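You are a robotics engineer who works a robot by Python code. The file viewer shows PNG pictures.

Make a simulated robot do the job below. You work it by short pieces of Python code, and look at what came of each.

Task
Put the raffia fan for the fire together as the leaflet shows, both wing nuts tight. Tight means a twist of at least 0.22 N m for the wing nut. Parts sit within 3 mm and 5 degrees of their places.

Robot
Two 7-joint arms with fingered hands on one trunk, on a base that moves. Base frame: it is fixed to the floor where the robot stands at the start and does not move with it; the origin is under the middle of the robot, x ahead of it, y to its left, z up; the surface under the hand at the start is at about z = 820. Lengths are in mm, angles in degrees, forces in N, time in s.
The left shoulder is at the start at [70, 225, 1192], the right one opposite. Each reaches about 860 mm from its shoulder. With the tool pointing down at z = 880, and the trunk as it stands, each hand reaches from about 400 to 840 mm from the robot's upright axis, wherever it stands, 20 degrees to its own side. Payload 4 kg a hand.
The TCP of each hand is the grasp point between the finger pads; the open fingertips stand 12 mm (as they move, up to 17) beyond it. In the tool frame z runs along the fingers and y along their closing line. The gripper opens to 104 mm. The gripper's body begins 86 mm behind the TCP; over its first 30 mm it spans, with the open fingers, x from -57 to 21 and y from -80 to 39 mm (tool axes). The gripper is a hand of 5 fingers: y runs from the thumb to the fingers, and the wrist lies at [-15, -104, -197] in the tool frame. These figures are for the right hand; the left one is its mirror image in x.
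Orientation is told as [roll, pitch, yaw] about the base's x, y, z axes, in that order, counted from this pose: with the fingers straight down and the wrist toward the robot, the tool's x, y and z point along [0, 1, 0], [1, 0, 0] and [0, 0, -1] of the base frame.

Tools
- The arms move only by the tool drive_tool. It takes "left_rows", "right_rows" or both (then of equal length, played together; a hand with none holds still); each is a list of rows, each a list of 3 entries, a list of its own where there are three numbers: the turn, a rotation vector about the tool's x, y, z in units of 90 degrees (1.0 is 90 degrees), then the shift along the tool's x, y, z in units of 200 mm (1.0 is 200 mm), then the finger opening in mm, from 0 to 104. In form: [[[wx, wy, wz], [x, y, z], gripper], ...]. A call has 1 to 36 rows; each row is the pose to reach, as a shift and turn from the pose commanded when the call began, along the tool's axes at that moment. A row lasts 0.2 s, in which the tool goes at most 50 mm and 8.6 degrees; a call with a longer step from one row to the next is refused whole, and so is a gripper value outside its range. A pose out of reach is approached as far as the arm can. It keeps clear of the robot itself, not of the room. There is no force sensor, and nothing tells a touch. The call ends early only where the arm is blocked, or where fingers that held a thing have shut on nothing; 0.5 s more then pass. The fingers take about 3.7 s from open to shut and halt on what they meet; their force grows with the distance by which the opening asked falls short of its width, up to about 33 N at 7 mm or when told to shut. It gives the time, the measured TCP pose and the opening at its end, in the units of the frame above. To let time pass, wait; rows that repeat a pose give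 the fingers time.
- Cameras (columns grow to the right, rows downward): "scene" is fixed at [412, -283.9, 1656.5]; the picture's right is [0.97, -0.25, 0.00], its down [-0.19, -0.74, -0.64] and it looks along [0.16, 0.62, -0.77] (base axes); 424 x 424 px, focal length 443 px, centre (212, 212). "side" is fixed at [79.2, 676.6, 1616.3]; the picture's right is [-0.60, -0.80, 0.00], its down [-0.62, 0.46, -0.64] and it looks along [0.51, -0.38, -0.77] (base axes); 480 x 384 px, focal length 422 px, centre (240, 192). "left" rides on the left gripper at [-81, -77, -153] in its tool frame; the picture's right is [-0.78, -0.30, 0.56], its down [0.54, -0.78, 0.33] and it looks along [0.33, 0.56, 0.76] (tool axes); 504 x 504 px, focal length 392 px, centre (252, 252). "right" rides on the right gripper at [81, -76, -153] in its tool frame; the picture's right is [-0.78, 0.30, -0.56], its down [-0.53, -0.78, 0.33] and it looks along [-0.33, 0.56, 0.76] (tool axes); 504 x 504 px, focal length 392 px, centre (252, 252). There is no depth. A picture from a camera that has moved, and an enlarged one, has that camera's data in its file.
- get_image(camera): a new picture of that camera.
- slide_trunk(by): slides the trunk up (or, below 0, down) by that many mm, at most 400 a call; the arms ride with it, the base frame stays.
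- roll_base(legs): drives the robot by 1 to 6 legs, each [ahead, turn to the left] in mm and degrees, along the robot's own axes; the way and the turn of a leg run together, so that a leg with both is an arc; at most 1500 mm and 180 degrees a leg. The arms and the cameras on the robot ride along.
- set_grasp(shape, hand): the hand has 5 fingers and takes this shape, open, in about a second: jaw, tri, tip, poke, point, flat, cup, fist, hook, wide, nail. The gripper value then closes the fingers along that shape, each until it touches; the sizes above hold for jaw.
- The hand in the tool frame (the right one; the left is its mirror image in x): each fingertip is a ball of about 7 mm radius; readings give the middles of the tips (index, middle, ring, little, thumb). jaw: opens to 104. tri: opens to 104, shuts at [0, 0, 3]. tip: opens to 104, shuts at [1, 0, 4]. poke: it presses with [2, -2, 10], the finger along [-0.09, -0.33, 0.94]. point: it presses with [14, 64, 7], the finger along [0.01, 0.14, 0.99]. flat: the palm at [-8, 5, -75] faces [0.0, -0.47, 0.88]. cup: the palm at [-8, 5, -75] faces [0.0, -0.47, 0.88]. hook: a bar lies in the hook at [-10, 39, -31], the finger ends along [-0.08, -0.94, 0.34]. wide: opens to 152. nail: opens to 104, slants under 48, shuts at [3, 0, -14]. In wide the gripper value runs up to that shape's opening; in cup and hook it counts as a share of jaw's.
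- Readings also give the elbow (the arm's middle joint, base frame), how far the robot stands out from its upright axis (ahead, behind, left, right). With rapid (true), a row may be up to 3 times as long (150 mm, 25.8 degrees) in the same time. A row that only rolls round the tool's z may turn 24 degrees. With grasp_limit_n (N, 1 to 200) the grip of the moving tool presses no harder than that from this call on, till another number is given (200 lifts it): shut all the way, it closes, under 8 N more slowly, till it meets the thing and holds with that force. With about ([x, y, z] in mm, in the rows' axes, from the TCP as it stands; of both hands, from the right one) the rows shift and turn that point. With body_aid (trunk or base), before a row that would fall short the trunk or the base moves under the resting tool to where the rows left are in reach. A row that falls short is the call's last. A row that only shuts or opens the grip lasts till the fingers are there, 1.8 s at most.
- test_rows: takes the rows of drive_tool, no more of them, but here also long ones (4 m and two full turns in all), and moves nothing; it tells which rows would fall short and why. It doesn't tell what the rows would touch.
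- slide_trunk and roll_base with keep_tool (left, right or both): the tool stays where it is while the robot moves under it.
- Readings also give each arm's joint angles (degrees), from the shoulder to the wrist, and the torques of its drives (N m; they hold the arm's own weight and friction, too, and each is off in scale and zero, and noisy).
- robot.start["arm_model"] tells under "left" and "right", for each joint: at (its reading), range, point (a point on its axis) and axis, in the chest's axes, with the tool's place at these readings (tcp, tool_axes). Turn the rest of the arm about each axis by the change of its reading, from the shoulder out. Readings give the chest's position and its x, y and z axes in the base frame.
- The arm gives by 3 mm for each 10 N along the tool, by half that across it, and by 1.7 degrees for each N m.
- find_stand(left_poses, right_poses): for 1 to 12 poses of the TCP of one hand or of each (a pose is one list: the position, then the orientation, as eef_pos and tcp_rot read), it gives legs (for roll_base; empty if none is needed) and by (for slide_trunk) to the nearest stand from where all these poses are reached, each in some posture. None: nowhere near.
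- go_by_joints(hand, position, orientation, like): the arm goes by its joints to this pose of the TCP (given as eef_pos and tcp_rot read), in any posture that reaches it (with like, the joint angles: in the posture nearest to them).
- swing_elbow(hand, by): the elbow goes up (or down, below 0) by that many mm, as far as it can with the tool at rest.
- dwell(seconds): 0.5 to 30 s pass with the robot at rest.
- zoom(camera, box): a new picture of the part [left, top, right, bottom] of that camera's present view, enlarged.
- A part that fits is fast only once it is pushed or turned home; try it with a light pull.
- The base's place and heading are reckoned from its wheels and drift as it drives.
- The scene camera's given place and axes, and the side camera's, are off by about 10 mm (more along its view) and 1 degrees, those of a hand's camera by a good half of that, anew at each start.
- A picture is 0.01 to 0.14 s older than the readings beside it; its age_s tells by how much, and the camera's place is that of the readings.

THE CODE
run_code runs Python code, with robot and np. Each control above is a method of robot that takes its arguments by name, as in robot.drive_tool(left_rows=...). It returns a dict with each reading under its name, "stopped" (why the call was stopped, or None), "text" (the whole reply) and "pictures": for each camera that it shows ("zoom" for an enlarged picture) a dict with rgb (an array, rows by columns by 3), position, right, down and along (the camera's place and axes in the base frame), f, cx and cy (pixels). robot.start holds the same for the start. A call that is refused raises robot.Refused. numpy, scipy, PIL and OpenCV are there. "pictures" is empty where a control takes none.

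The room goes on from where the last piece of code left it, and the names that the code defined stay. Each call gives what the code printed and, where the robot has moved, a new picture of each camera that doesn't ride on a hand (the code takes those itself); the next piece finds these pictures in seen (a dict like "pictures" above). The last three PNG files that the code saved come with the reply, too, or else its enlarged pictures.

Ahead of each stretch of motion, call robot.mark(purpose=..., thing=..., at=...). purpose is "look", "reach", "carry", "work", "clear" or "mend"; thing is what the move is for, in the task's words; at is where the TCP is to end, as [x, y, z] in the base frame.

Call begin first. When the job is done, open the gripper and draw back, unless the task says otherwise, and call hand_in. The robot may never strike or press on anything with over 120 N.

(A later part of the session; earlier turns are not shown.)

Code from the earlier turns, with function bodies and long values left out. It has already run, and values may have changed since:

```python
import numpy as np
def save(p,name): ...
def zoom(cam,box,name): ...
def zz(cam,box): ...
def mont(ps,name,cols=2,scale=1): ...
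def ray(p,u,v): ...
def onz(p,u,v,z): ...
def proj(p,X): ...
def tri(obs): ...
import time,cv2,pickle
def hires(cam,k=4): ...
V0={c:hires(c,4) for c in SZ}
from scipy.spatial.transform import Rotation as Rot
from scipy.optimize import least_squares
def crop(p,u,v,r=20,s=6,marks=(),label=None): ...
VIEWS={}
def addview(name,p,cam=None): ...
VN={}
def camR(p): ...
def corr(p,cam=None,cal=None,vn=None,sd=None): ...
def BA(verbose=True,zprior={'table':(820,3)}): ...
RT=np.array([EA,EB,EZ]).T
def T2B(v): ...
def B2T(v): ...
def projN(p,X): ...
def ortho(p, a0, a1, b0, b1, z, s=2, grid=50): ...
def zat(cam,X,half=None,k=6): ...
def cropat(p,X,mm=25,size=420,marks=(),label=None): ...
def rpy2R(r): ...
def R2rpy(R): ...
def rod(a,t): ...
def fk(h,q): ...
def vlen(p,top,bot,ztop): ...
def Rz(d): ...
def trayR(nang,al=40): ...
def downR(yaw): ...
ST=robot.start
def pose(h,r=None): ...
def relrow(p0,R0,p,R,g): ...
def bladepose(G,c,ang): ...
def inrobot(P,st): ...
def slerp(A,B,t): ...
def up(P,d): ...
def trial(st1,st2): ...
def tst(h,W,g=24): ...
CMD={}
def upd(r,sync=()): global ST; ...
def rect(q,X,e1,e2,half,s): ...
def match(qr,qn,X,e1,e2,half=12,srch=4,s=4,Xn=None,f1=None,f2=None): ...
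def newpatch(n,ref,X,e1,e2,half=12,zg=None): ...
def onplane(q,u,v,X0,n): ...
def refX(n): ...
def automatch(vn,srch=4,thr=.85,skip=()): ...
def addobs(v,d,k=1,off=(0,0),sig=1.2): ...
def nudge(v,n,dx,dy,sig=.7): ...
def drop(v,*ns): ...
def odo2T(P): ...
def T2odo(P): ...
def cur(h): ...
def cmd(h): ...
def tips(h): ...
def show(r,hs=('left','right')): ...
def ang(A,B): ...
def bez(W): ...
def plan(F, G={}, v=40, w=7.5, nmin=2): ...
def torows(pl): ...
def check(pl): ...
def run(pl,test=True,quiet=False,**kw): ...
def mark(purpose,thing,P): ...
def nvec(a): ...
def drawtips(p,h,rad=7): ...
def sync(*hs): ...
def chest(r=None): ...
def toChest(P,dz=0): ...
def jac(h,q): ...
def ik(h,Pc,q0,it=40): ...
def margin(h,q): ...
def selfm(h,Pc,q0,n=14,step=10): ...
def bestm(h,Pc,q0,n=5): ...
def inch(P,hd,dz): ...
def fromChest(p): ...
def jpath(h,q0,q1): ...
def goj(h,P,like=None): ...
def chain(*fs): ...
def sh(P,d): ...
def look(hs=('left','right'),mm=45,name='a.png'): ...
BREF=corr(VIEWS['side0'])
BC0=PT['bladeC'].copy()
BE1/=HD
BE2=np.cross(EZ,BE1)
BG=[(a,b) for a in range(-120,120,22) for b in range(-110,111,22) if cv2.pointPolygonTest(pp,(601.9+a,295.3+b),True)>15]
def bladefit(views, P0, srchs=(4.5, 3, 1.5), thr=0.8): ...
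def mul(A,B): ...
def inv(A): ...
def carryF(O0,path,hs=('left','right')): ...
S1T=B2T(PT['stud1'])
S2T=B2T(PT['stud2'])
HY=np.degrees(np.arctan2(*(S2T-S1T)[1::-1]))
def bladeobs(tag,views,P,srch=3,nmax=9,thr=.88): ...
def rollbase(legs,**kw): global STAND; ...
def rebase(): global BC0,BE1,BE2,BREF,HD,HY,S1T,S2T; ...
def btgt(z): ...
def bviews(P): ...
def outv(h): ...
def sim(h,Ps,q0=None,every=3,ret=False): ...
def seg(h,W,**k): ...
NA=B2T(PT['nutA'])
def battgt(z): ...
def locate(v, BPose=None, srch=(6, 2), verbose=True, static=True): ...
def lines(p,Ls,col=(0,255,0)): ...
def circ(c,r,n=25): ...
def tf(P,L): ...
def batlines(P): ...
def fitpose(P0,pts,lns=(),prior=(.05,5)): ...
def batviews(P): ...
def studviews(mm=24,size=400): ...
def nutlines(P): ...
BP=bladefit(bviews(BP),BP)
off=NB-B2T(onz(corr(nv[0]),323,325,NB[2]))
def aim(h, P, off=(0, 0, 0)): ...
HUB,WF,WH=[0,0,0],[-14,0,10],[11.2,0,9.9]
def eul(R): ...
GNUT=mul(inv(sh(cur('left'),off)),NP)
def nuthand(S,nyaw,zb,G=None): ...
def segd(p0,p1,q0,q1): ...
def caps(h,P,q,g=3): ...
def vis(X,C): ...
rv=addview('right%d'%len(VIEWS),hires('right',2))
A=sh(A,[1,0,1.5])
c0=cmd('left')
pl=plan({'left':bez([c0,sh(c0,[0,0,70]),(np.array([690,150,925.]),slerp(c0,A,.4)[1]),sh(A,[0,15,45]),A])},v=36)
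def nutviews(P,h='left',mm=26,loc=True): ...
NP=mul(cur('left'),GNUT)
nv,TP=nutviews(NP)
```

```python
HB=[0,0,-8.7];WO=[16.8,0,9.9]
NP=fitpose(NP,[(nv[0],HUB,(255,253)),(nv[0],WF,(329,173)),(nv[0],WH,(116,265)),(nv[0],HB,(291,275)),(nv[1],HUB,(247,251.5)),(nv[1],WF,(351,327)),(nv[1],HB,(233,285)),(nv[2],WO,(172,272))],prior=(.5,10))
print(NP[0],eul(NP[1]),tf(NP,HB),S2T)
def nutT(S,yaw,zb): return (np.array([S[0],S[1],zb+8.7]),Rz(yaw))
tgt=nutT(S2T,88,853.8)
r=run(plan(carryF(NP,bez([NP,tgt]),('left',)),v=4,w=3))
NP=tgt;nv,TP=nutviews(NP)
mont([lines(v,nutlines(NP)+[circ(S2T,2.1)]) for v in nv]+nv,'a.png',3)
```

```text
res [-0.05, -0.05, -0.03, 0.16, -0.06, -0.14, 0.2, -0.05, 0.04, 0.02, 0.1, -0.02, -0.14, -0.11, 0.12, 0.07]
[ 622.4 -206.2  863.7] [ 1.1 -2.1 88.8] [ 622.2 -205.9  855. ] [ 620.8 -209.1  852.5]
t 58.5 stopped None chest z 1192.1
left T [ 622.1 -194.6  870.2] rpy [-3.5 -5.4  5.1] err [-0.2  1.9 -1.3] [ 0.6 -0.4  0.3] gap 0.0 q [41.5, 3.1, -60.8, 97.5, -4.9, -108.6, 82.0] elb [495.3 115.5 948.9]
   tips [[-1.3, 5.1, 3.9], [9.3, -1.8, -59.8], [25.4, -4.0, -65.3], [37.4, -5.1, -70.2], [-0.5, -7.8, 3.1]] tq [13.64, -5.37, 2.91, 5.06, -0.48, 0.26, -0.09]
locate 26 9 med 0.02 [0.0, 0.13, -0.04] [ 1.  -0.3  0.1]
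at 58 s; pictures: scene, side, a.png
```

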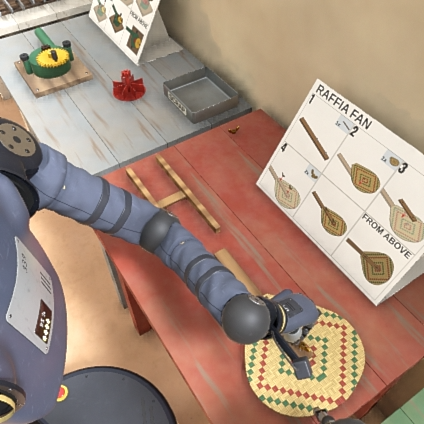

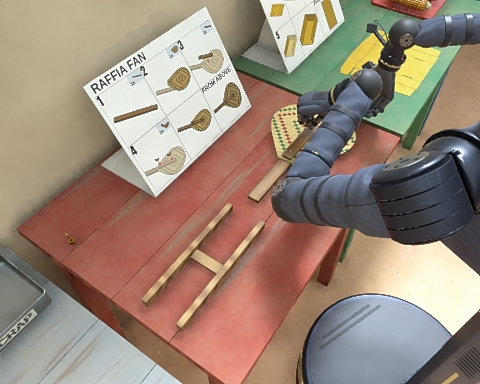

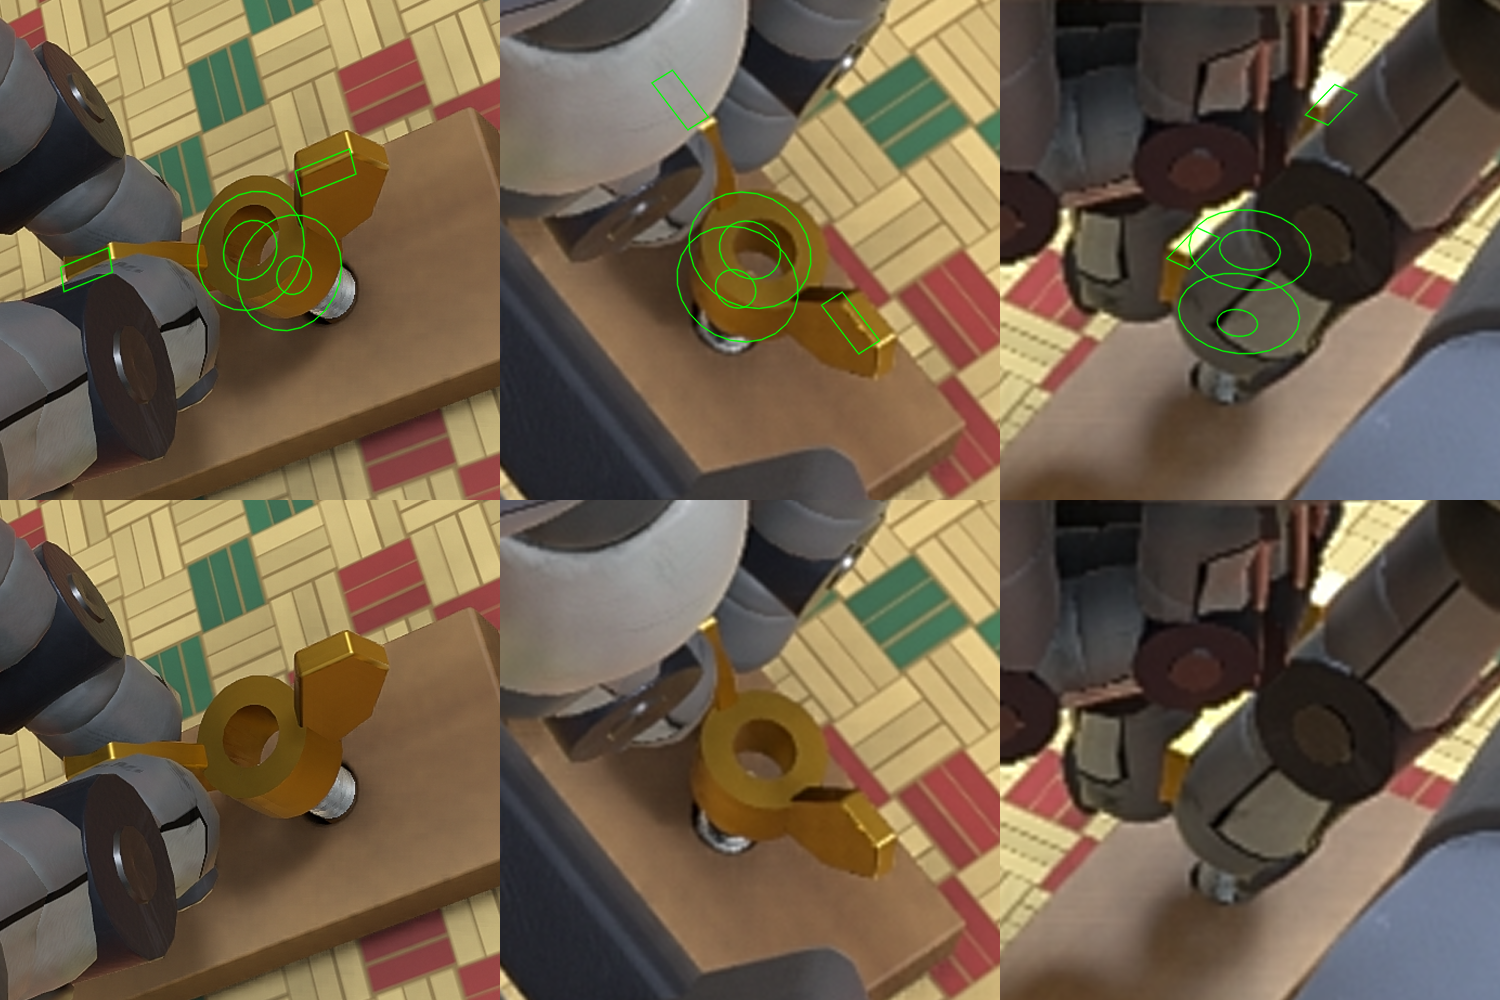

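```python
NP=fitpose(NP,[(nv[0],HUB,(250,235.5)),(nv[0],WF,(324,152)),(nv[0],WH,(111,251)),(nv[0],HB,(288,258)),(nv[1],HUB,(264,248)),(nv[1],WF,(368,321)),(nv[1],HB,(252,282)),(nv[2],WO,(177,256))],prior=(.5,10))
print(NP[0],eul(NP[1]),tf(NP,HB),S2T)
tgt=nutT(S2T,eul(NP[1])[2],852.6)
r=run(plan(carryF(NP,bez([NP,sh(tgt,[0,0,1.2]),tgt]),('left',)),v=3,w=3))
NP=tgt;nv,TP=nutviews(NP)
mont([lines(v,nutlines(NP)+[circ(S2T,2.1)]) for v in nv]+nv,'a.png',3)
```

```text
res [0.12, 0.03, 0.14, 0.15, 0.05, -0.05, 0.15, -0.02, -0.01, -0.06, 0.0, -0.3, -0.03, -0.11, 0.06, -0.07]
[ 622.1 -209.7  862.8] [-0.4 -0.  90. ] [ 622.1 -209.7  854.1] [ 620.8 -209.1  852.5]
t 59.1 stopped None chest z 1192.0
left T [ 621.3 -196.   869.5] rpy [-3.9 -4.9  5.1] err [ 0.2 -0.2 -0.4] [ 0.2 -0.3  0.3] gap 0.0 q [41.1, 3.2, -60.6, 97.9, -4.8, -108.4, 82.2] elb [493.5 116.5 948.1]
   tips [[-1.3, 5.1, 3.9], [9.3, -1.8, -59.8], [25.4, -4.0, -65.3], [37.4, -5.1, -70.2], [-0.5, -7.8, 3.1]] tq [13.02, -4.2, 3.12, 5.47, -0.66, 0.3, -0.12]
locate 26 9 med 0.02 [0.05, 0.14, -0.03] [1.1 0.8 0.5]
at 59 s; pictures: scene, side, a.png
```

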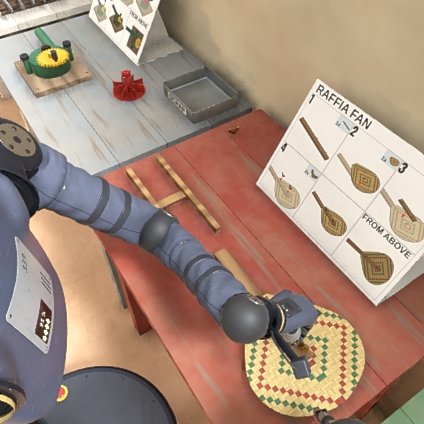

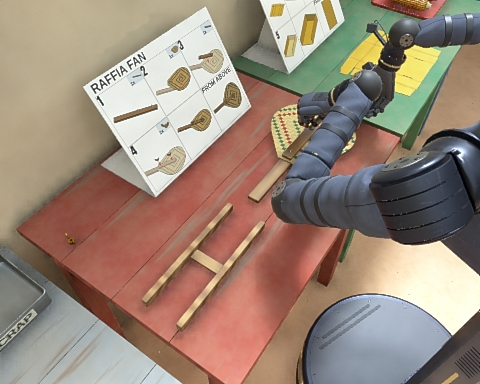

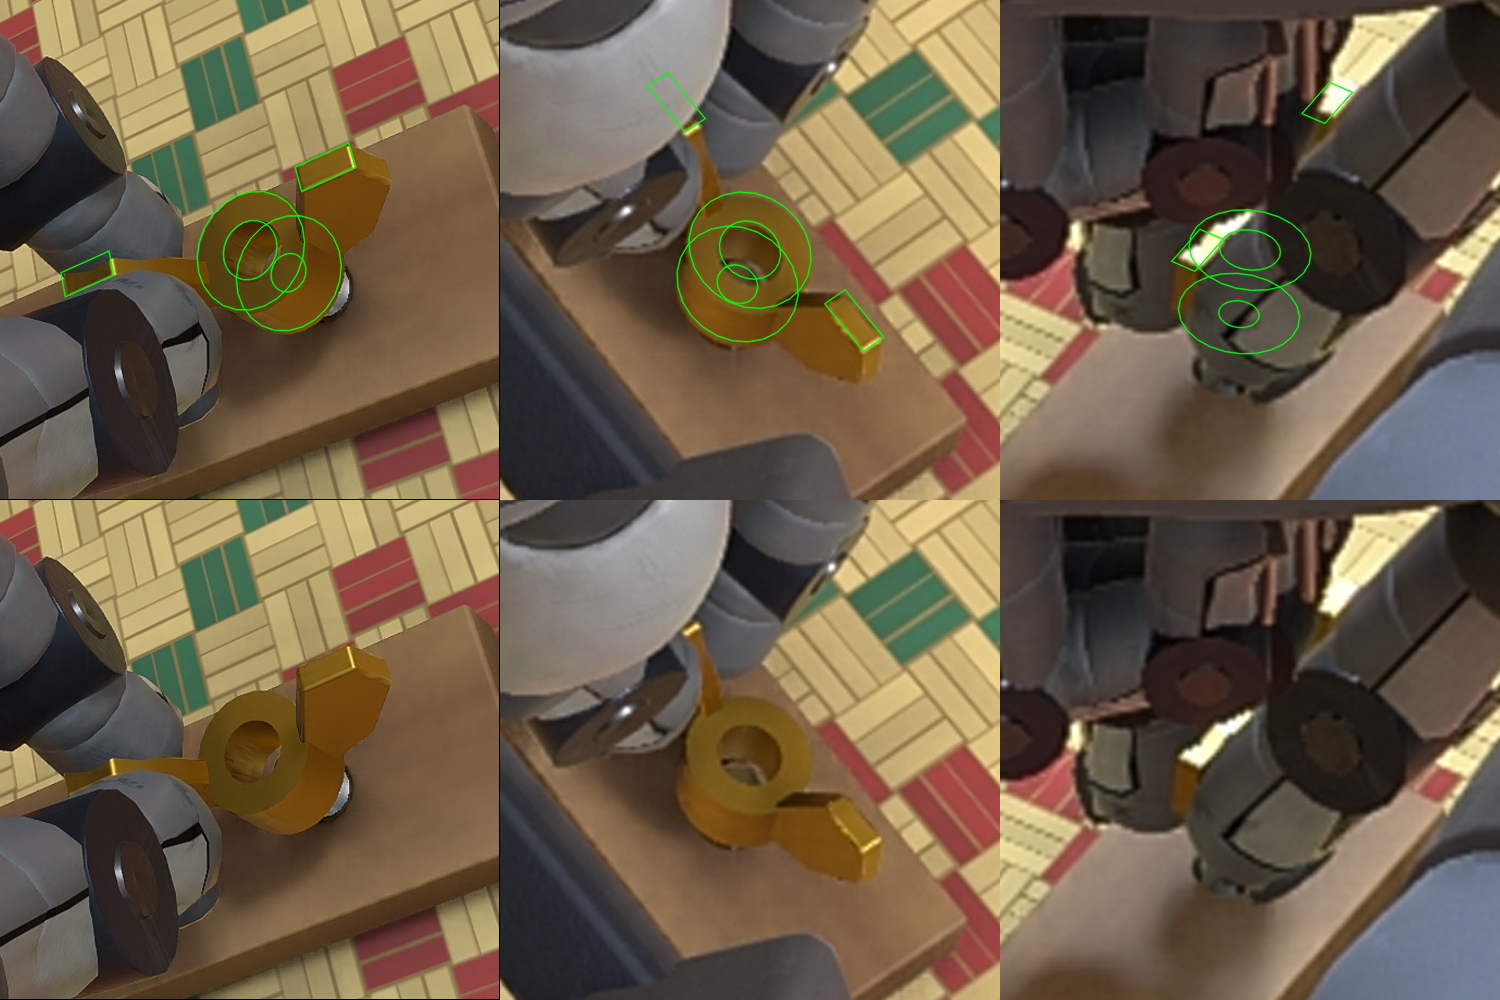

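```python
from scipy.optimize import minimize
_w=np.array([(5.5,-0.5),(11,10),(16.9,10),(17.9,4),(11,-3.5),(5.5,-6)],float)
PARTS=[np.vstack([circ([0,0,0],6.3,17),circ([0,0,-8.7],6.3,17)])]+[np.array([[s*a,t,b] for a,b in _w for t in(-1.4,1.4)]) for s in(1,-1)]
def nutmask(q,P,shape):
    m=np.zeros(shape,'uint8')
    for V in PARTS:
        u,v=projN(q,tf(P,V)@RT.T);cv2.fillConvexPoly(m,cv2.convexHull(np.int32(np.stack([u-.5,v-.5],1)*16)),1,cv2.LINE_8,4)
    return m
def nutfit(views,P0,free=(0,1,2,3,4,5),verbose=True,yaws=(0,)):
    D=[]
    for v in views:
        hsv=cv2.cvtColor(np.asarray(v['rgb']).astype('uint8'),cv2.COLOR_RGB2HSV).astype(int);H,S,V=hsv[...,0],hsv[...,1],hsv[...,2]
        gold=(S>185)&(H>=7)&(H<=32)&(V>45);occ=((S<62)|(V<45)|((H>95)&(H<172))|(V>245))&~gold
        D.append((corr(v),gold*1.-(~gold&~occ)*1.))
    free=list(free)
    def mk(x):
        y=np.zeros(6);y[free]=x;return (P0[0]+y[3:],Rot.from_rotvec(y[:3]*np.array([1,1,0])/12).as_matrix()@Rz(np.degrees(y[2]/12))@P0[1])
    def cost(x): P=mk(x);return -sum((nutmask(q,P,w.shape)*w).sum() for q,w in D)
    xs=[]
    for y in yaws: x=np.zeros(6);x[2]=np.radians(y)*12;xs.append(x[free])
    x=min(xs,key=cost)
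    for st in(1.5,.6):
        x=minimize(cost,x,method='Nelder-Mead',options=dict(initial_simplex=np.vstack([x,x+st*np.eye(len(x))]),xatol=.03,fatol=3,maxfev=400)).x
    P=mk(x)
    if verbose: print('nut hub top',P[0],'rpy',eul(P[1]),'bottom',tf(P,HB),'score',[round(float((nutmask(q,P,w.shape)*w).sum()/max(1,(w>0).sum())),2) for q,w in D])
    return P
NP=nutfit(nv,NP)
GC=mul(inv(nutT(S2T,90,852.6)),cmd('left'))   # command relative to the nut
mark('work','wing nut',mul(nutT(S2T,45,850),GC))
L=[(mul(nutT(S2T,y,z),GC),0) for y,z in((90,851.2),(90,850),(87,850),(81,850),(73,850),(65,850),(57,850),(50,850),(45,850))]
r=run({'left':L})
NP=nutT(S2T,45,851);nv,TP=nutviews(NP);NP=nutfit(nv,NP)
mont([lines(v,nutlines(NP)+[circ(S2T,2.1)]) for v in nv]+nv,'a.png',3)
```

```text
nut hub top [ 620.3 -209.5  861.4] rpy [-2.8  0.5 90.7] bottom [ 620.7 -209.6  852.7] score [0.89, 0.77, -2.22]
t 61.4 stopped None chest z 1192.0
left T [ 628.7 -200.9  865.6] rpy [ -3.6  -4.4 -39.9] err [-1.7 -1.  -1.7] [ 0.5 -0.1  0.3] gap 0.0 q [44.6, 19.3, -60.8, 104.4, 20.9, -77.0, 49.3] elb [531.  198.8 972.3]
   tips [[-1.3, 5.1, 3.9], [9.3, -1.8, -59.8], [25.4, -4.0, -65.3], [37.4, -5.1, -70.2], [-0.5, -7.8, 3.1]] tq [12.9, -1.16, 4.88, 5.11, -0.35, 0.57, -0.11]
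locate 23 0 med 0.02 [0.03, 0.02, 0.11] [ 1.  -0.2 -0.4]
nut hub top [ 620.1 -209.8  859. ] rpy [ 1.7 -0.2 47.8] bottom [ 619.9 -209.6  850.3] score [0.82, 0.32, 0.0]
at 61 s; pictures: scene, side, a.png
```

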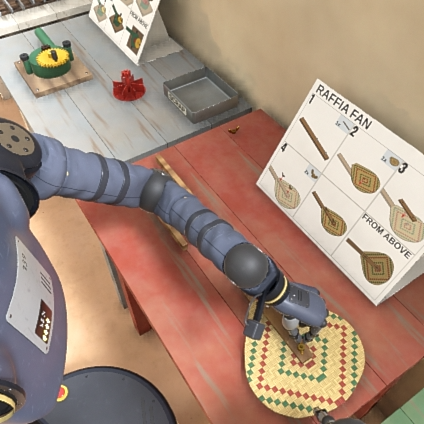

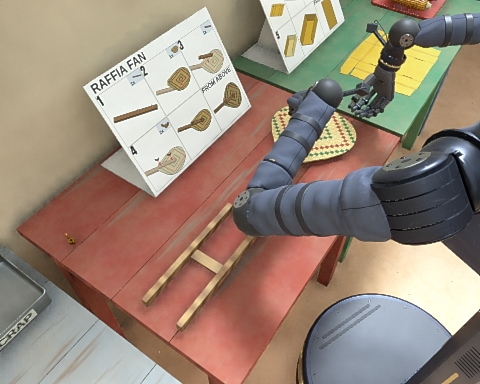

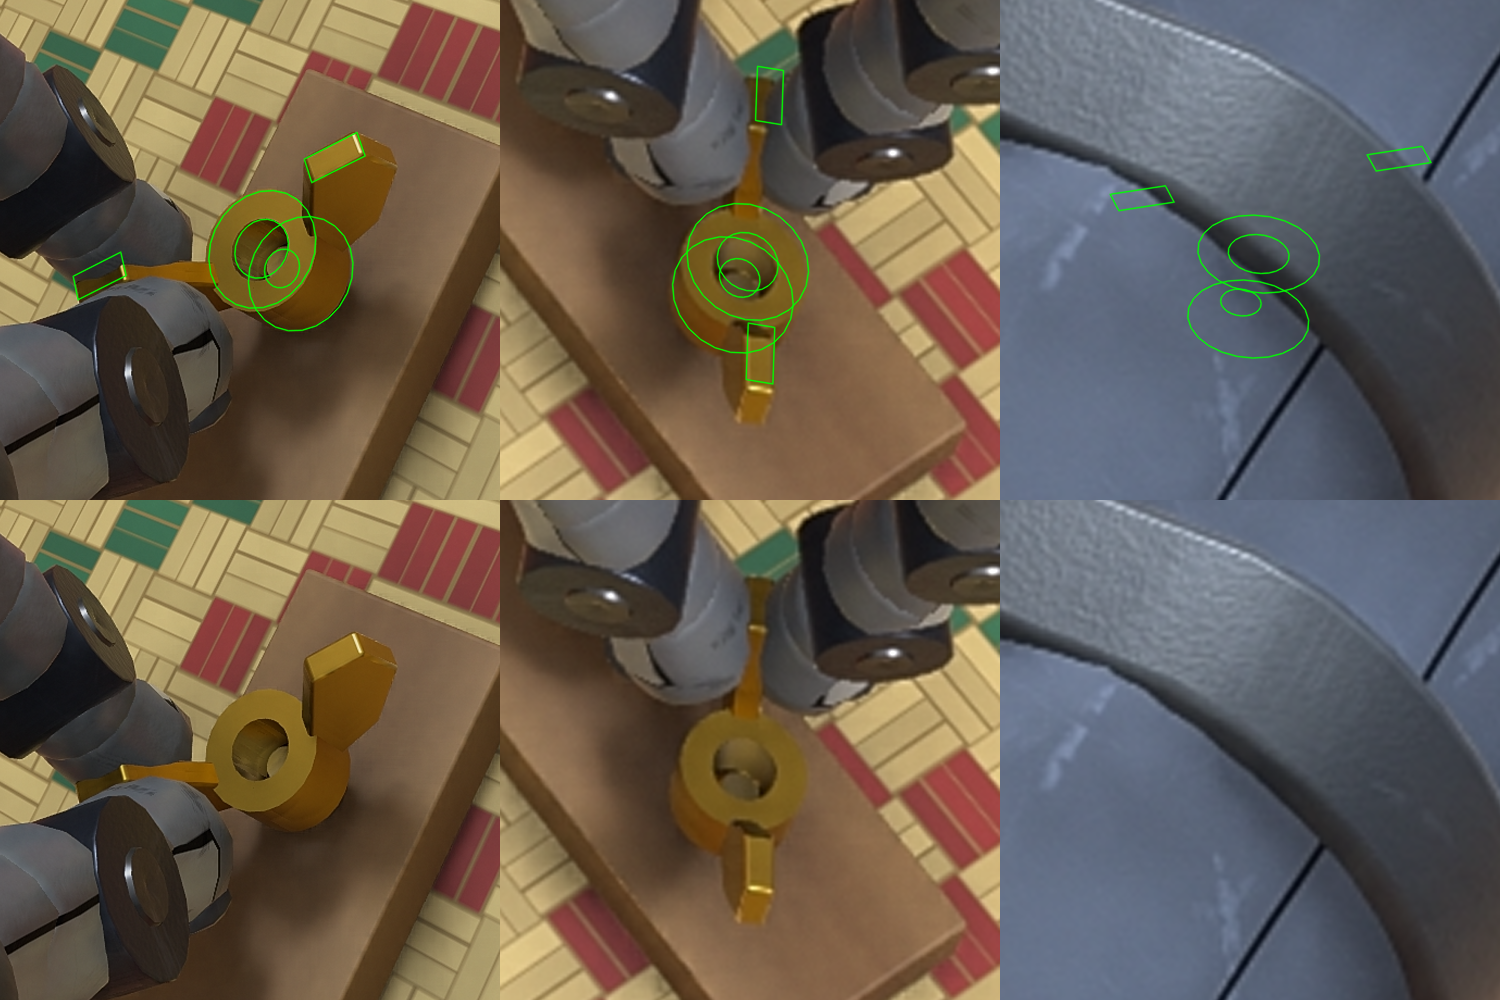

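```python
SB=[mul(inv(BP),(S,np.eye(3)))[0] for S in(S1T,S2T)];BZ=BP[0][2]
def track():
    # the fan slides on the table only: fit x, y and yaw of the blade
    global BP,S1T,S2T,HY
    qs=[corr(v) for v in bviews(BP)];c=BP[0].copy();y=eul(BP[1])[2];tilt=Rz(-y)@BP[1]
    for sr in(7,2):
        p,R=T2B(c),RT@Rz(y)@tilt;ob=[]
        for k,q in enumerate(qs):
            for a,b in BG:
                m=match(BREF,q,BC0+a*BE1+b*BE2,BE1,BE2,11,sr,3,p+R@[a,b,0],R[:,0],R[:,1])
                if m and m[1]>.82: ob.append((k,a,b,m[0]))
        def res(x): return np.concatenate([(proj(qs[k],T2B(c+[x[0],x[1],0]+Rz(y+x[2])@tilt@[a,b,0]))-uv)*np.linalg.norm(p-qs[k]['position'])/qs[k]['f'] for k,a,b,uv in ob])
        so=least_squares(res,np.zeros(3),loss='cauchy',f_scale=.5);c=c+[so.x[0],so.x[1],0];y+=so.x[2]
    BP=(c,Rz(y)@tilt);S1T,S2T=tf(BP,SB[0]),tf(BP,SB[1]);HY=np.degrees(np.arctan2(*(S2T-S1T)[1::-1]))
    print('track',[sum(o[0]==k for o in ob) for k in(0,1)],'med %.2f'%np.median(np.abs(so.fun)),'studs',S1T,S2T,round(HY,1))
track();nv,TP=nutviews(nutT(np.array([620.8,-209.1]),45,851))
NP=fitpose(NP,[(nv[0],HUB,(260,250)),(nv[0],WF,(335,156)),(nv[0],WH,(124,271)),(nv[0],HB,(298,272)),(nv[1],HUB,(245,268)),(nv[1],WF,(260,363)),(nv[1],WH,(257,128)),(nv[1],HB,(235,297))],prior=(.5,10))
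print(NP[0],eul(NP[1]),tf(NP,HB),S2T)
mont([lines(v,nutlines(NP)+[circ(S2T,2.1)]) for v in nv[:2]],'a.png',3)
```

```text
track [35, 19] med 0.06 studs [ 620.3 -105.1  852.4] [ 619.9 -209.7  852.5] -90.2
locate 23 0 med 0.02 [0.03, 0.03, -0.03] [ 0.3 -0.8 -0.4]
res [0.44, -0.14, 0.48, -0.08, 0.38, 0.04, 0.22, -0.1, 0.13, -0.43, 0.11, -0.3, 0.16, -0.48, -0.03, -0.19]
[ 619.7 -209.9  859. ] [-0.6 -1.8 50.5] [ 620.  -209.7  850.3] [ 619.9 -209.7  852.5]
at 61 s; pictures: a.png
```

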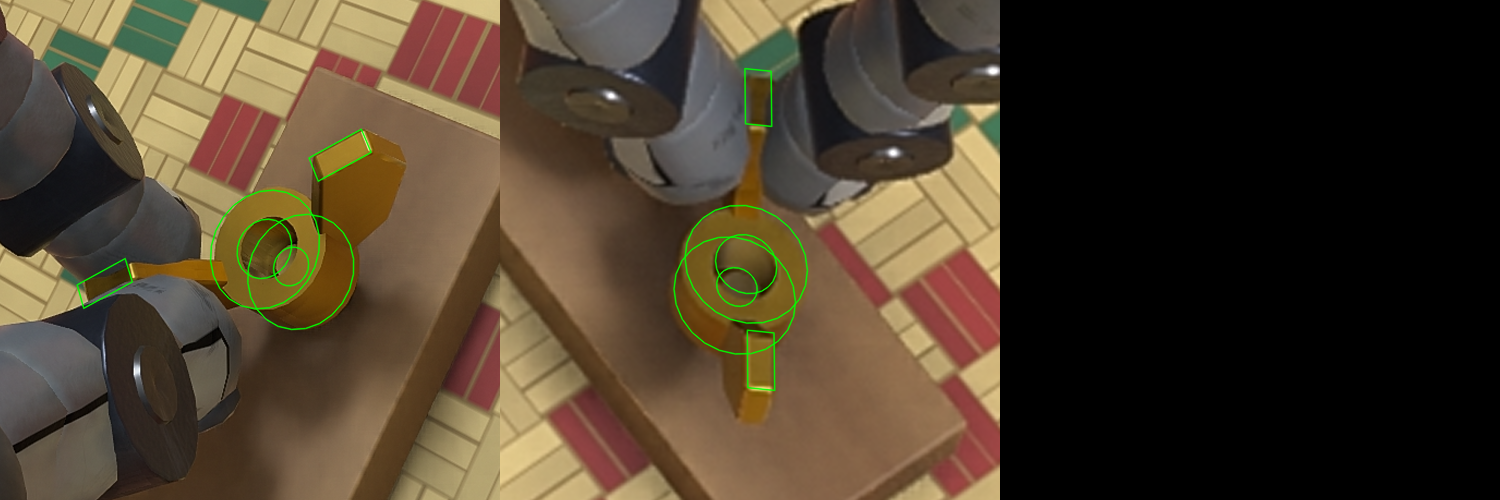

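```python
NP=fitpose(NP,[(nv[0],HUB,(269,248.5)),(nv[0],WF,(344,154.5)),(nv[0],WH,(133,269.5)),(nv[0],HB,(307,270.5)),(nv[1],HUB,(245,268)),(nv[1],WF,(260,363)),(nv[1],WH,(257,128)),(nv[1],HB,(235,297))],prior=(.5,10));print(NP[0],eul(NP[1]))
pl=plan({'left':lambda t:mul(nutT([620.8,-209.1],45-130*t,850-.3*t),GC)},w=8)
print(check(pl));mark('work','wing nut',pl['left'][-1][0])
r=run(pl);track()
NP=nutT(S2T,-81,849);nv,TP=nutviews(NP);NP=nutfit(nv[:2],NP)
mont([lines(v,nutlines(NP)+[circ(S2T,2.1)]) for v in nv]+nv,'a.png',3)
```

```text
res [-0.06, -0.05, -0.01, 0.01, -0.13, 0.13, -0.29, 0.0, 0.01, 0.04, -0.02, 0.13, 0.06, -0.03, -0.16, 0.31]
[ 619.4 -210.1  858.9] [-0.6 -1.6 50.4]
every row is in reach
t 65.4 stopped None chest z 1192.3
left T [ 620.7 -221.6  866.7] rpy [  -4.4   -4.4 -169.9] err [-0.9  0.8 -0.3] [ 0.4 -0.2  0.2] gap 0.0 q [75.0, -14.5, -76.8, 13.2, 104.1, -104.3, -117.6] elb [ 530.2   -9.3 1113.1]
   tips [[-1.3, 5.1, 3.9], [9.3, -1.8, -59.8], [25.4, -4.0, -65.3], [37.4, -5.1, -70.2], [-0.6, -7.5, 2.3]] tq [19.38, -1.66, 1.11, 3.08, 0.69, -0.49, -0.13]
track [28, 18] med 0.04 studs [ 620.3 -102.4  852.4] [ 620.  -207.   852.5] -90.1
locate 16 0 med 0.01 [-0.12, 0.03, 0.04] [-0.5 -0.3 -0.5]
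nut hub top [ 620.5 -207.   858.9] rpy [ -0.5  -3.1 -84.6] bottom [ 620.5 -207.5  850.2] score [0.61, -0.81]
at 65 s; pictures: scene, side, a.png
```

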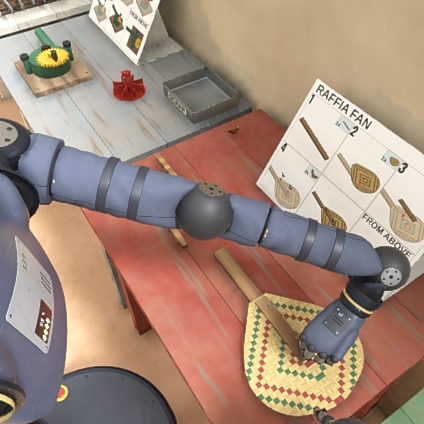

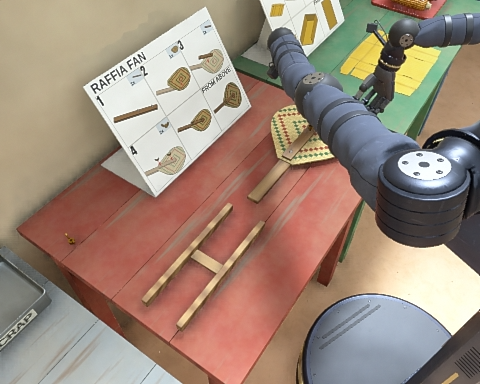

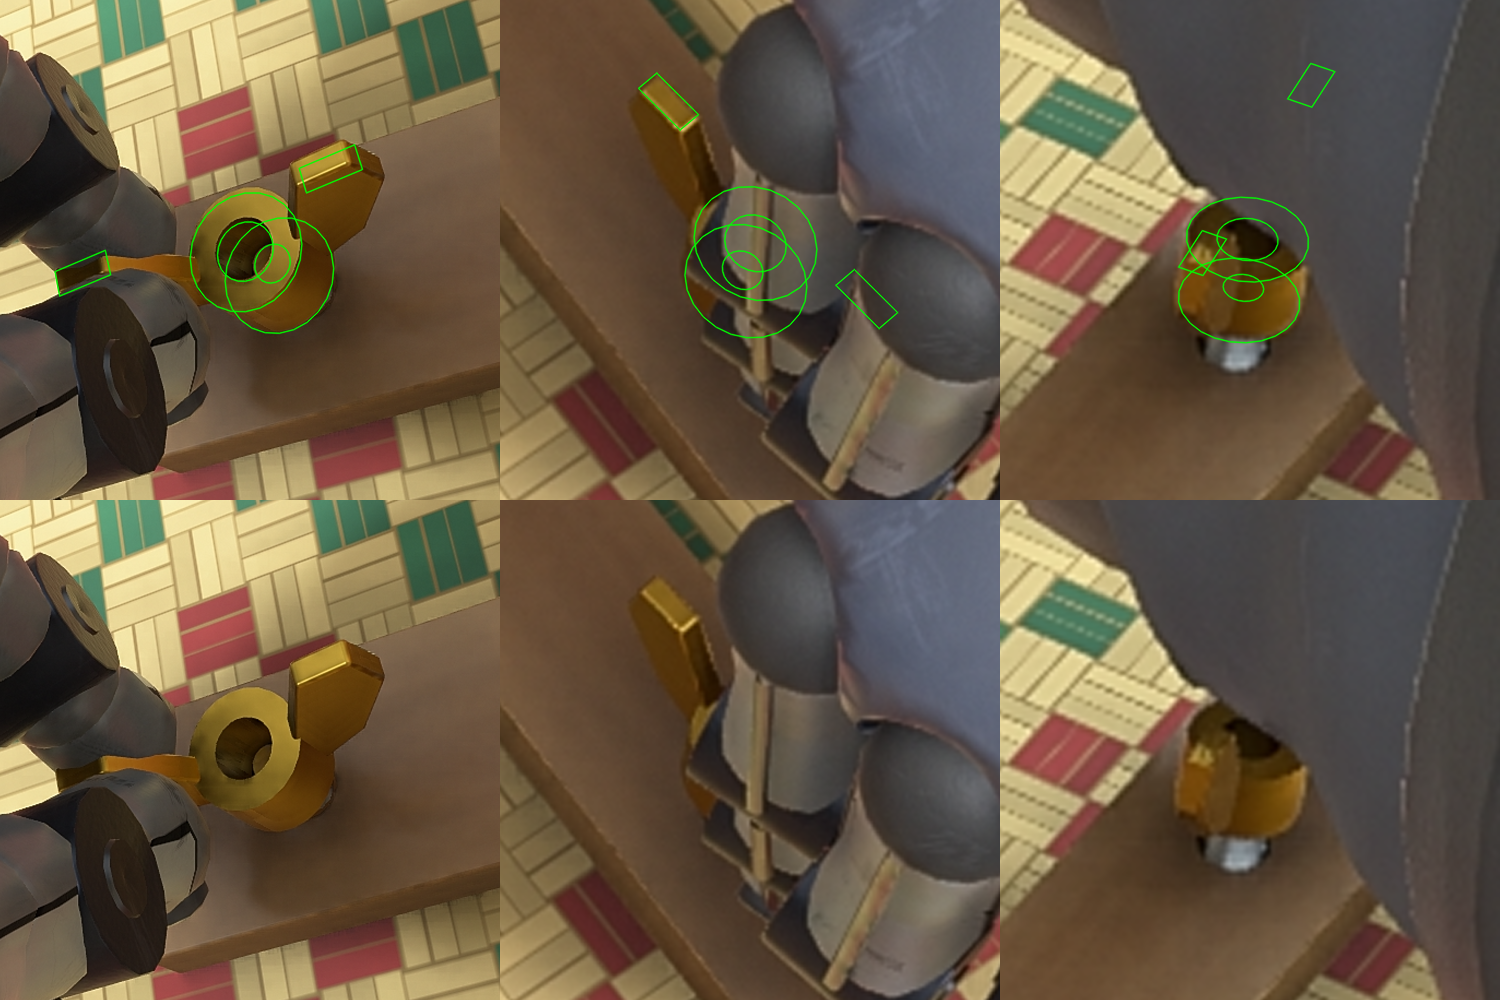

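```python
NP=fitpose(NP,[(nv[0],HUB,(244,248)),(nv[0],WF,(322,164)),(nv[0],WH,(106,264)),(nv[0],HB,(281,271)),(nv[1],WF,(168,100)),(nv[2],HUB,(247,233)),(nv[2],HB,(238,295))],prior=(.5,10));print(NP[0],eul(NP[1]),tf(NP,HB),S2T)
print(mul(inv(TP),NP)[0],GNUT[0])
q=np.array(ST['left_joint angles']);print({k:(a.round(0),b.round(0)) for k,(a,b,r) in caps('left',cur('left'),q).items() if k in('cam','wr')})
```

```text
res [-0.06, 0.06, 0.1, -0.2, -0.23, 0.06, -0.16, 0.07, 0.07, -0.16, 0.04, 0.15, -0.07, 0.2]
[ 620.5 -206.8  859.7] [ -0.2  -1.2 -83.3] [ 620.5 -207.   851. ] [ 620.  -207.   852.5]
[-14.4  -3.6   7.6] [-14.8  -3.8   5.1]
{'cam': (array([ 705., -132., 1031.]), array([ 705., -132., 1032.])), 'wr': (array([ 745., -231., 1053.]), array([ 697., -234., 1000.]))}
at 65 s; pictures: none, as the robot has not moved
```

```python
P=cmd('left');mark('work','wing nut',sh(P,[0,0,-3]))
r=run({'left':[(sh(P,[0,0,-1.5]),0),(sh(P,[0,0,-3]),0)]});track()
nv,TP=nutviews(nutT(S2T,-81,849));NP=nutfit(nv[:2],sh(NP,[0,0,-1.5]));print(TP[0])
mont([lines(v,nutlines(NP)+[circ(S2T,2.1)]) for v in nv]+nv,'a.png',3)
```

```text
t 67.1 stopped None chest z 1189.4
left T [ 620.8 -221.9  862. ] rpy [  -4.4   -4.3 -169.8] err [-0.8  0.4 -2. ] [ 0.4 -0.3  0.3] gap 0.0 q [76.2, -14.6, -87.6, 12.8, 115.1, -103.0, -118.2] elb [ 532.9  -13.1 1117.6]
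   tips [[-1.3, 5.1, 3.9], [9.3, -1.8, -59.8], [25.4, -4.0, -65.3], [37.4, -5.1, -70.2], [-0.6, -7.5, 2.3]] tq [18.01, -2.5, 1.06, 1.71, 0.92, -0.33, -0.12]
track [28, 18] med 0.05 studs [ 620.4 -102.9  852.4] [ 620.1 -207.5  852.5] -90.1
locate 17 0 med 0.02 [-0.05, 0.08, -0.01] [-1.1 -0.5  0.4]
nut hub top [ 620.3 -207.9  856.1] rpy [ -1.6  -3.1 -84.3] bottom [ 620.1 -208.4  847.4] score [0.62, -0.56]
[ 619.4 -222.1  862.6]
at 67 s; pictures: scene, side, a.png
```

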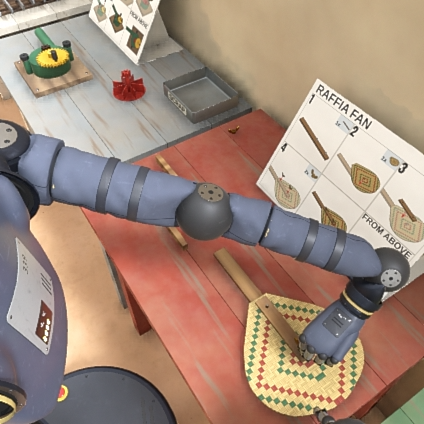

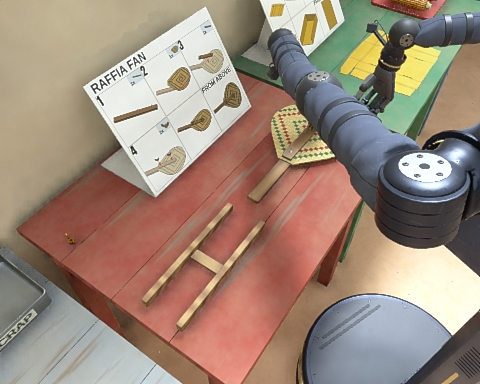

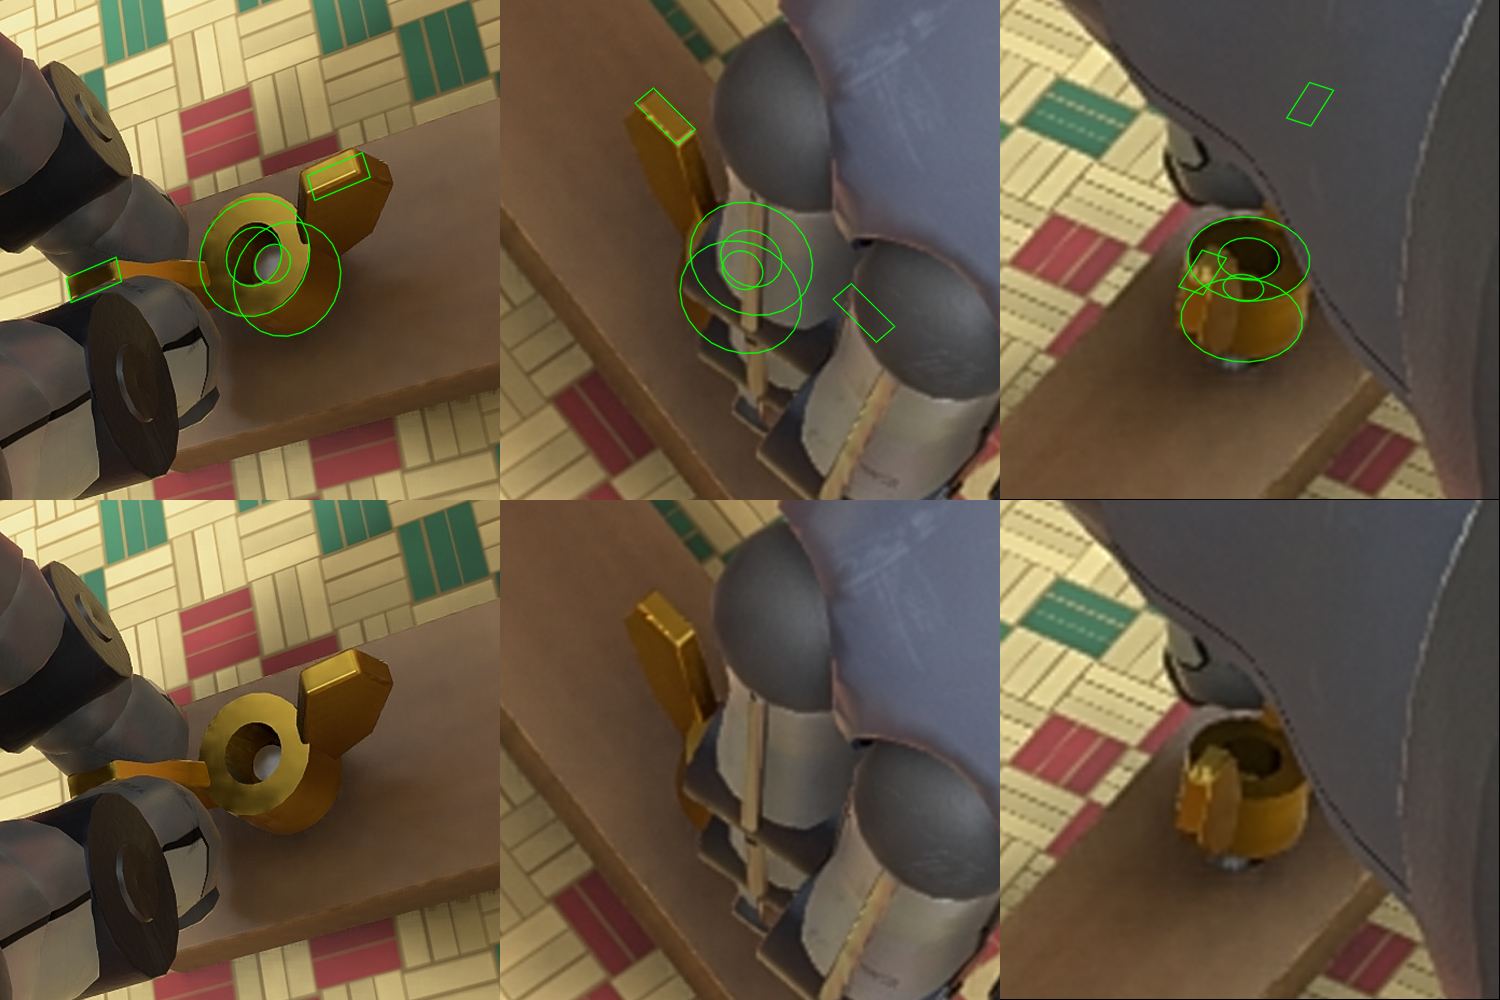

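```python
NP=fitpose(NP,[(nv[0],HUB,(253.5,254)),(nv[0],WF,(332,171)),(nv[0],WH,(118,270)),(nv[0],HB,(290,275)),(nv[1],WF,(165,116)),(nv[2],HUB,(249,254)),(nv[2],HB,(240,317))],prior=(.5,10));print(NP[0],eul(NP[1]),tf(NP,HB),mul(inv(TP),NP)[0])
NAY=173.65
GN=(NA+13.5*nvec(NAY)+1.5*nvec(NAY-90)+[0,0,7.8],downR(NAY-90+4));c0=cmd('left');E=sh(GN,[0,0,22])
def ypath(W,y0,y1,R0,yf=lambda t:t):
    pos=bez([(np.array(w,float),np.eye(3)) for w in W]);T=R0@downR(y0).T
    return lambda t:(pos(t)[0],Rot.from_rotvec(Rot.from_matrix(T).as_rotvec()*(1-t)).as_matrix()@downR(y0+(y1-y0)*yf(t)))
s0=sh(c0,[0,0,22])
f=ypath([s0[0],s0[0]+[-5,10,70],[640,60,935],[760,330,935],E[0]+[0,0,60],E[0]],-170,NAY-86,c0[1])
pl=plan({'left':f},{'left':20},v=42,w=8.3);print(len(pl['left']))
q=np.array(ST['left_joint angles'])
for i,(P,g) in enumerate(pl['left']):
    q,e=ik('left',toChest(P),q);C=caps('left',P,q)
    if i%3==1: print(i,P[0].round(0),R2rpy(P[1])[2].round(0),q.round(0),round(margin('left',q)),'wr',C['wr'][0].round(0),'cam',C['cam'][0].round(0),'el',C['fa'][1].round(0))
print(check(pl))
```

```text
res [-0.04, -0.01, 0.01, -0.09, -0.24, 0.07, -0.17, 0.07, -0.03, -0.17, -0.04, 0.2, -0.05, 0.15]
[ 620.2 -207.7  856.7] [ -0.9  -1.2 -83.4] [ 620.1 -207.8  848. ] [-13.6  -3.8   6.6]
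33
1 [ 621. -217.  898.] -161.0 [ 78.  -1. -85.  39. 118. -95. -98.] 20 wr [ 742. -208. 1086.] cam [ 689. -117. 1063.] el [ 579.   54. 1122.]
4 [ 625. -176.  919.] -136.0 [ 78.  19. -84.  70. 116. -76. -68.] 39 wr [ 726. -123. 1111.] cam [ 640.  -62. 1089.] el [ 611.  165. 1126.]
7 [ 637. -104.  930.] -111.0 [ 80.  39. -86.  92. 109. -62. -41.] 52 wr [ 703.  -20. 1127.] cam [ 600.    0. 1103.] el [ 606.  275. 1143.]
10 [658. -14. 934.] -86.0 [ 82.  57. -90. 108.  97. -53. -17.] 36 wr [ 679.   84. 1135.] cam [ 577.   60. 1108.] el [ 567.  372. 1163.]
13 [689.  82. 934.] -61.0 [ 83.  73. -92. 115.  85. -49.   3.] 29 wr [ 662.  175. 1136.] cam [ 581.  111. 1106.] el [ 510.  443. 1175.]
16 [725. 176. 931.] -36.0 [ 82.  84. -92. 115.  73. -49.  22.] 29 wr [ 659.  245. 1133.] cam [ 613.  153. 1100.] el [ 461.  479. 1181.]
19 [766. 259. 925.] -12.0 [ 82.  87. -93. 110.  62. -52.  43.] 34 wr [ 674.  290. 1126.] cam [ 670.  188. 1092.] el [ 443.  490. 1184.]
22 [807. 326. 915.] 13.0 [ 81.  85. -93. 100.  54. -59.  63.] 44 wr [ 707.  313. 1115.] cam [ 747.  220. 1080.] el [ 455.  483. 1181.]
25 [842. 373. 902.] 38.0 [ 80.  78. -94.  88.  51. -68.  81.] 47 wr [ 755.  318. 1100.] cam [ 831.  251. 1066.] el [ 488.  460. 1173.]
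28 [868. 400. 883.] 63.0 [ 78.  68. -93.  71.  52. -78.  97.] 37 wr [ 809.  313. 1080.] cam [ 907.  284. 1047.] el [ 529.  422. 1160.]
31 [878. 408. 861.] 85.0 [ 76.  57. -93.  53.  57. -85. 109.] 30 wr [ 854.  305. 1058.] cam [ 956.  315. 1026.] el [ 563.  374. 1142.]
left hand would fall short: row 23, 24, 25, 26, 27, 28, 29, 30, 31, 32, 33 (row 23: joint 3, 6 at its end (1 is at the shoulder); short by 15.0 mm and 203.0 degrees; another posture of the arm reaches the last pose; with body_aid the robot looks for a place from which the rows are in reach)
at 67 s; pictures: scene, side
```

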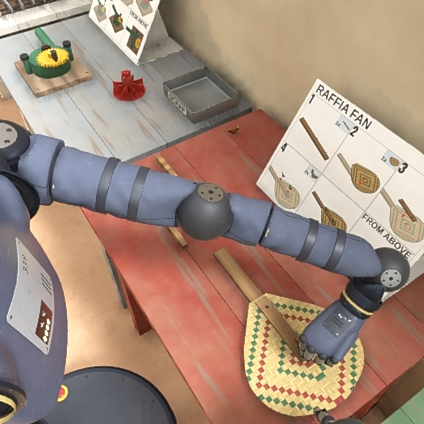

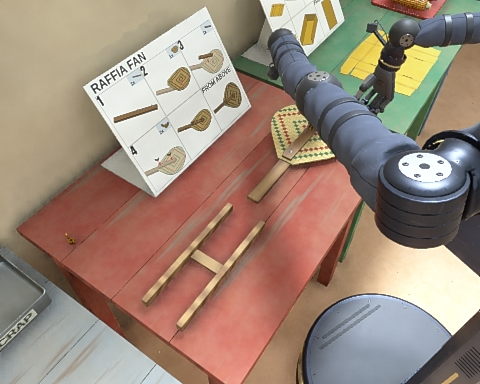

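```python
def torows(pl):
    out={}
    for h,L in pl.items():
        rows=[relrow(*CMD[h],*T2odo(P),g) for P,g in L];prev=np.zeros(3)
        for r_ in rows:
            w=np.array(r_[0]);n=np.linalg.norm(w)
            if n>1e-6: w=min((w*(1+4*k/n) for k in(-1,0,1)),key=lambda x:np.linalg.norm(x-prev))
            r_[0]=w.tolist();prev=w
        out[h+'_rows']=rows
    return out
mark('clear','wing nut',s0)
r=run({'left':[(c0,20)]},test=False,quiet=True)
f=chain(bez([c0,s0]),f)
pl=plan({'left':f},{'left':20},v=42,w=8.4);print(len(pl['left']),[P[0].round(0) for P,g in pl['left'][:3]],[R2rpy(P[1])[2].round(0) for P,g in pl['left'][:3]])
mark('reach','wing nut',GN)
r=run(pl)
NPA=(NA,Rz(NAY));X=T2B(NA+[0,0,3])
nv=[cropat(zat('left',X,k=5),X,24,500),cropat(zat('scene',X),X,24,500),cropat(zat('side',X),X,24,500)]
mont([lines(v,nutlines(NPA)) for v in nv],'a.png',3)
track();sv=studviews(22,450);N2=nutfit(sv[2:],NP);mont([lines(v,nutlines(N2)+[circ(S1T,2.1),circ(S2T,2.1)]) for v in sv],'b.png',4)
```

```text
33 [array([ 622., -222.,  879.]), array([ 621., -220.,  893.]), array([ 621., -213.,  902.])] [np.float64(-170.0), np.float64(-165.0), np.float64(-157.0)]
t 75.7 stopped None chest z 1186.4
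left T [875.1 410.4 860.1] rpy [ 0.  -0.1 87.9] err [-2.6  2.2  1.9] [ 0.1 -0.   0.3] gap 19.1 q [75.9, 57.2, -91.6, 52.5, 56.5, -86.6, 110.9] elb [ 560.8  378.5 1139.6]
   tips [[0.4, 17.0, 3.9], [8.3, -3.3, -47.1], [24.6, -6.9, -55.4], [36.5, -8.3, -62.2], [0.3, -17.9, 2.8]] tq [13.88, 3.14, 3.17, 0.3, -0.56, -0.13, -0.11]
track [45, 43] med 0.03 studs [ 620.8 -102.9  852.4] [ 620.8 -207.5  852.5] -90.0
nut hub top [ 620.7 -207.8  856.5] rpy [  3.    1.4 -83.5] bottom [ 621.1 -207.6  847.8] score [0.8, 0.55]
at 76 s; pictures: scene, side, a.png, b.png
```

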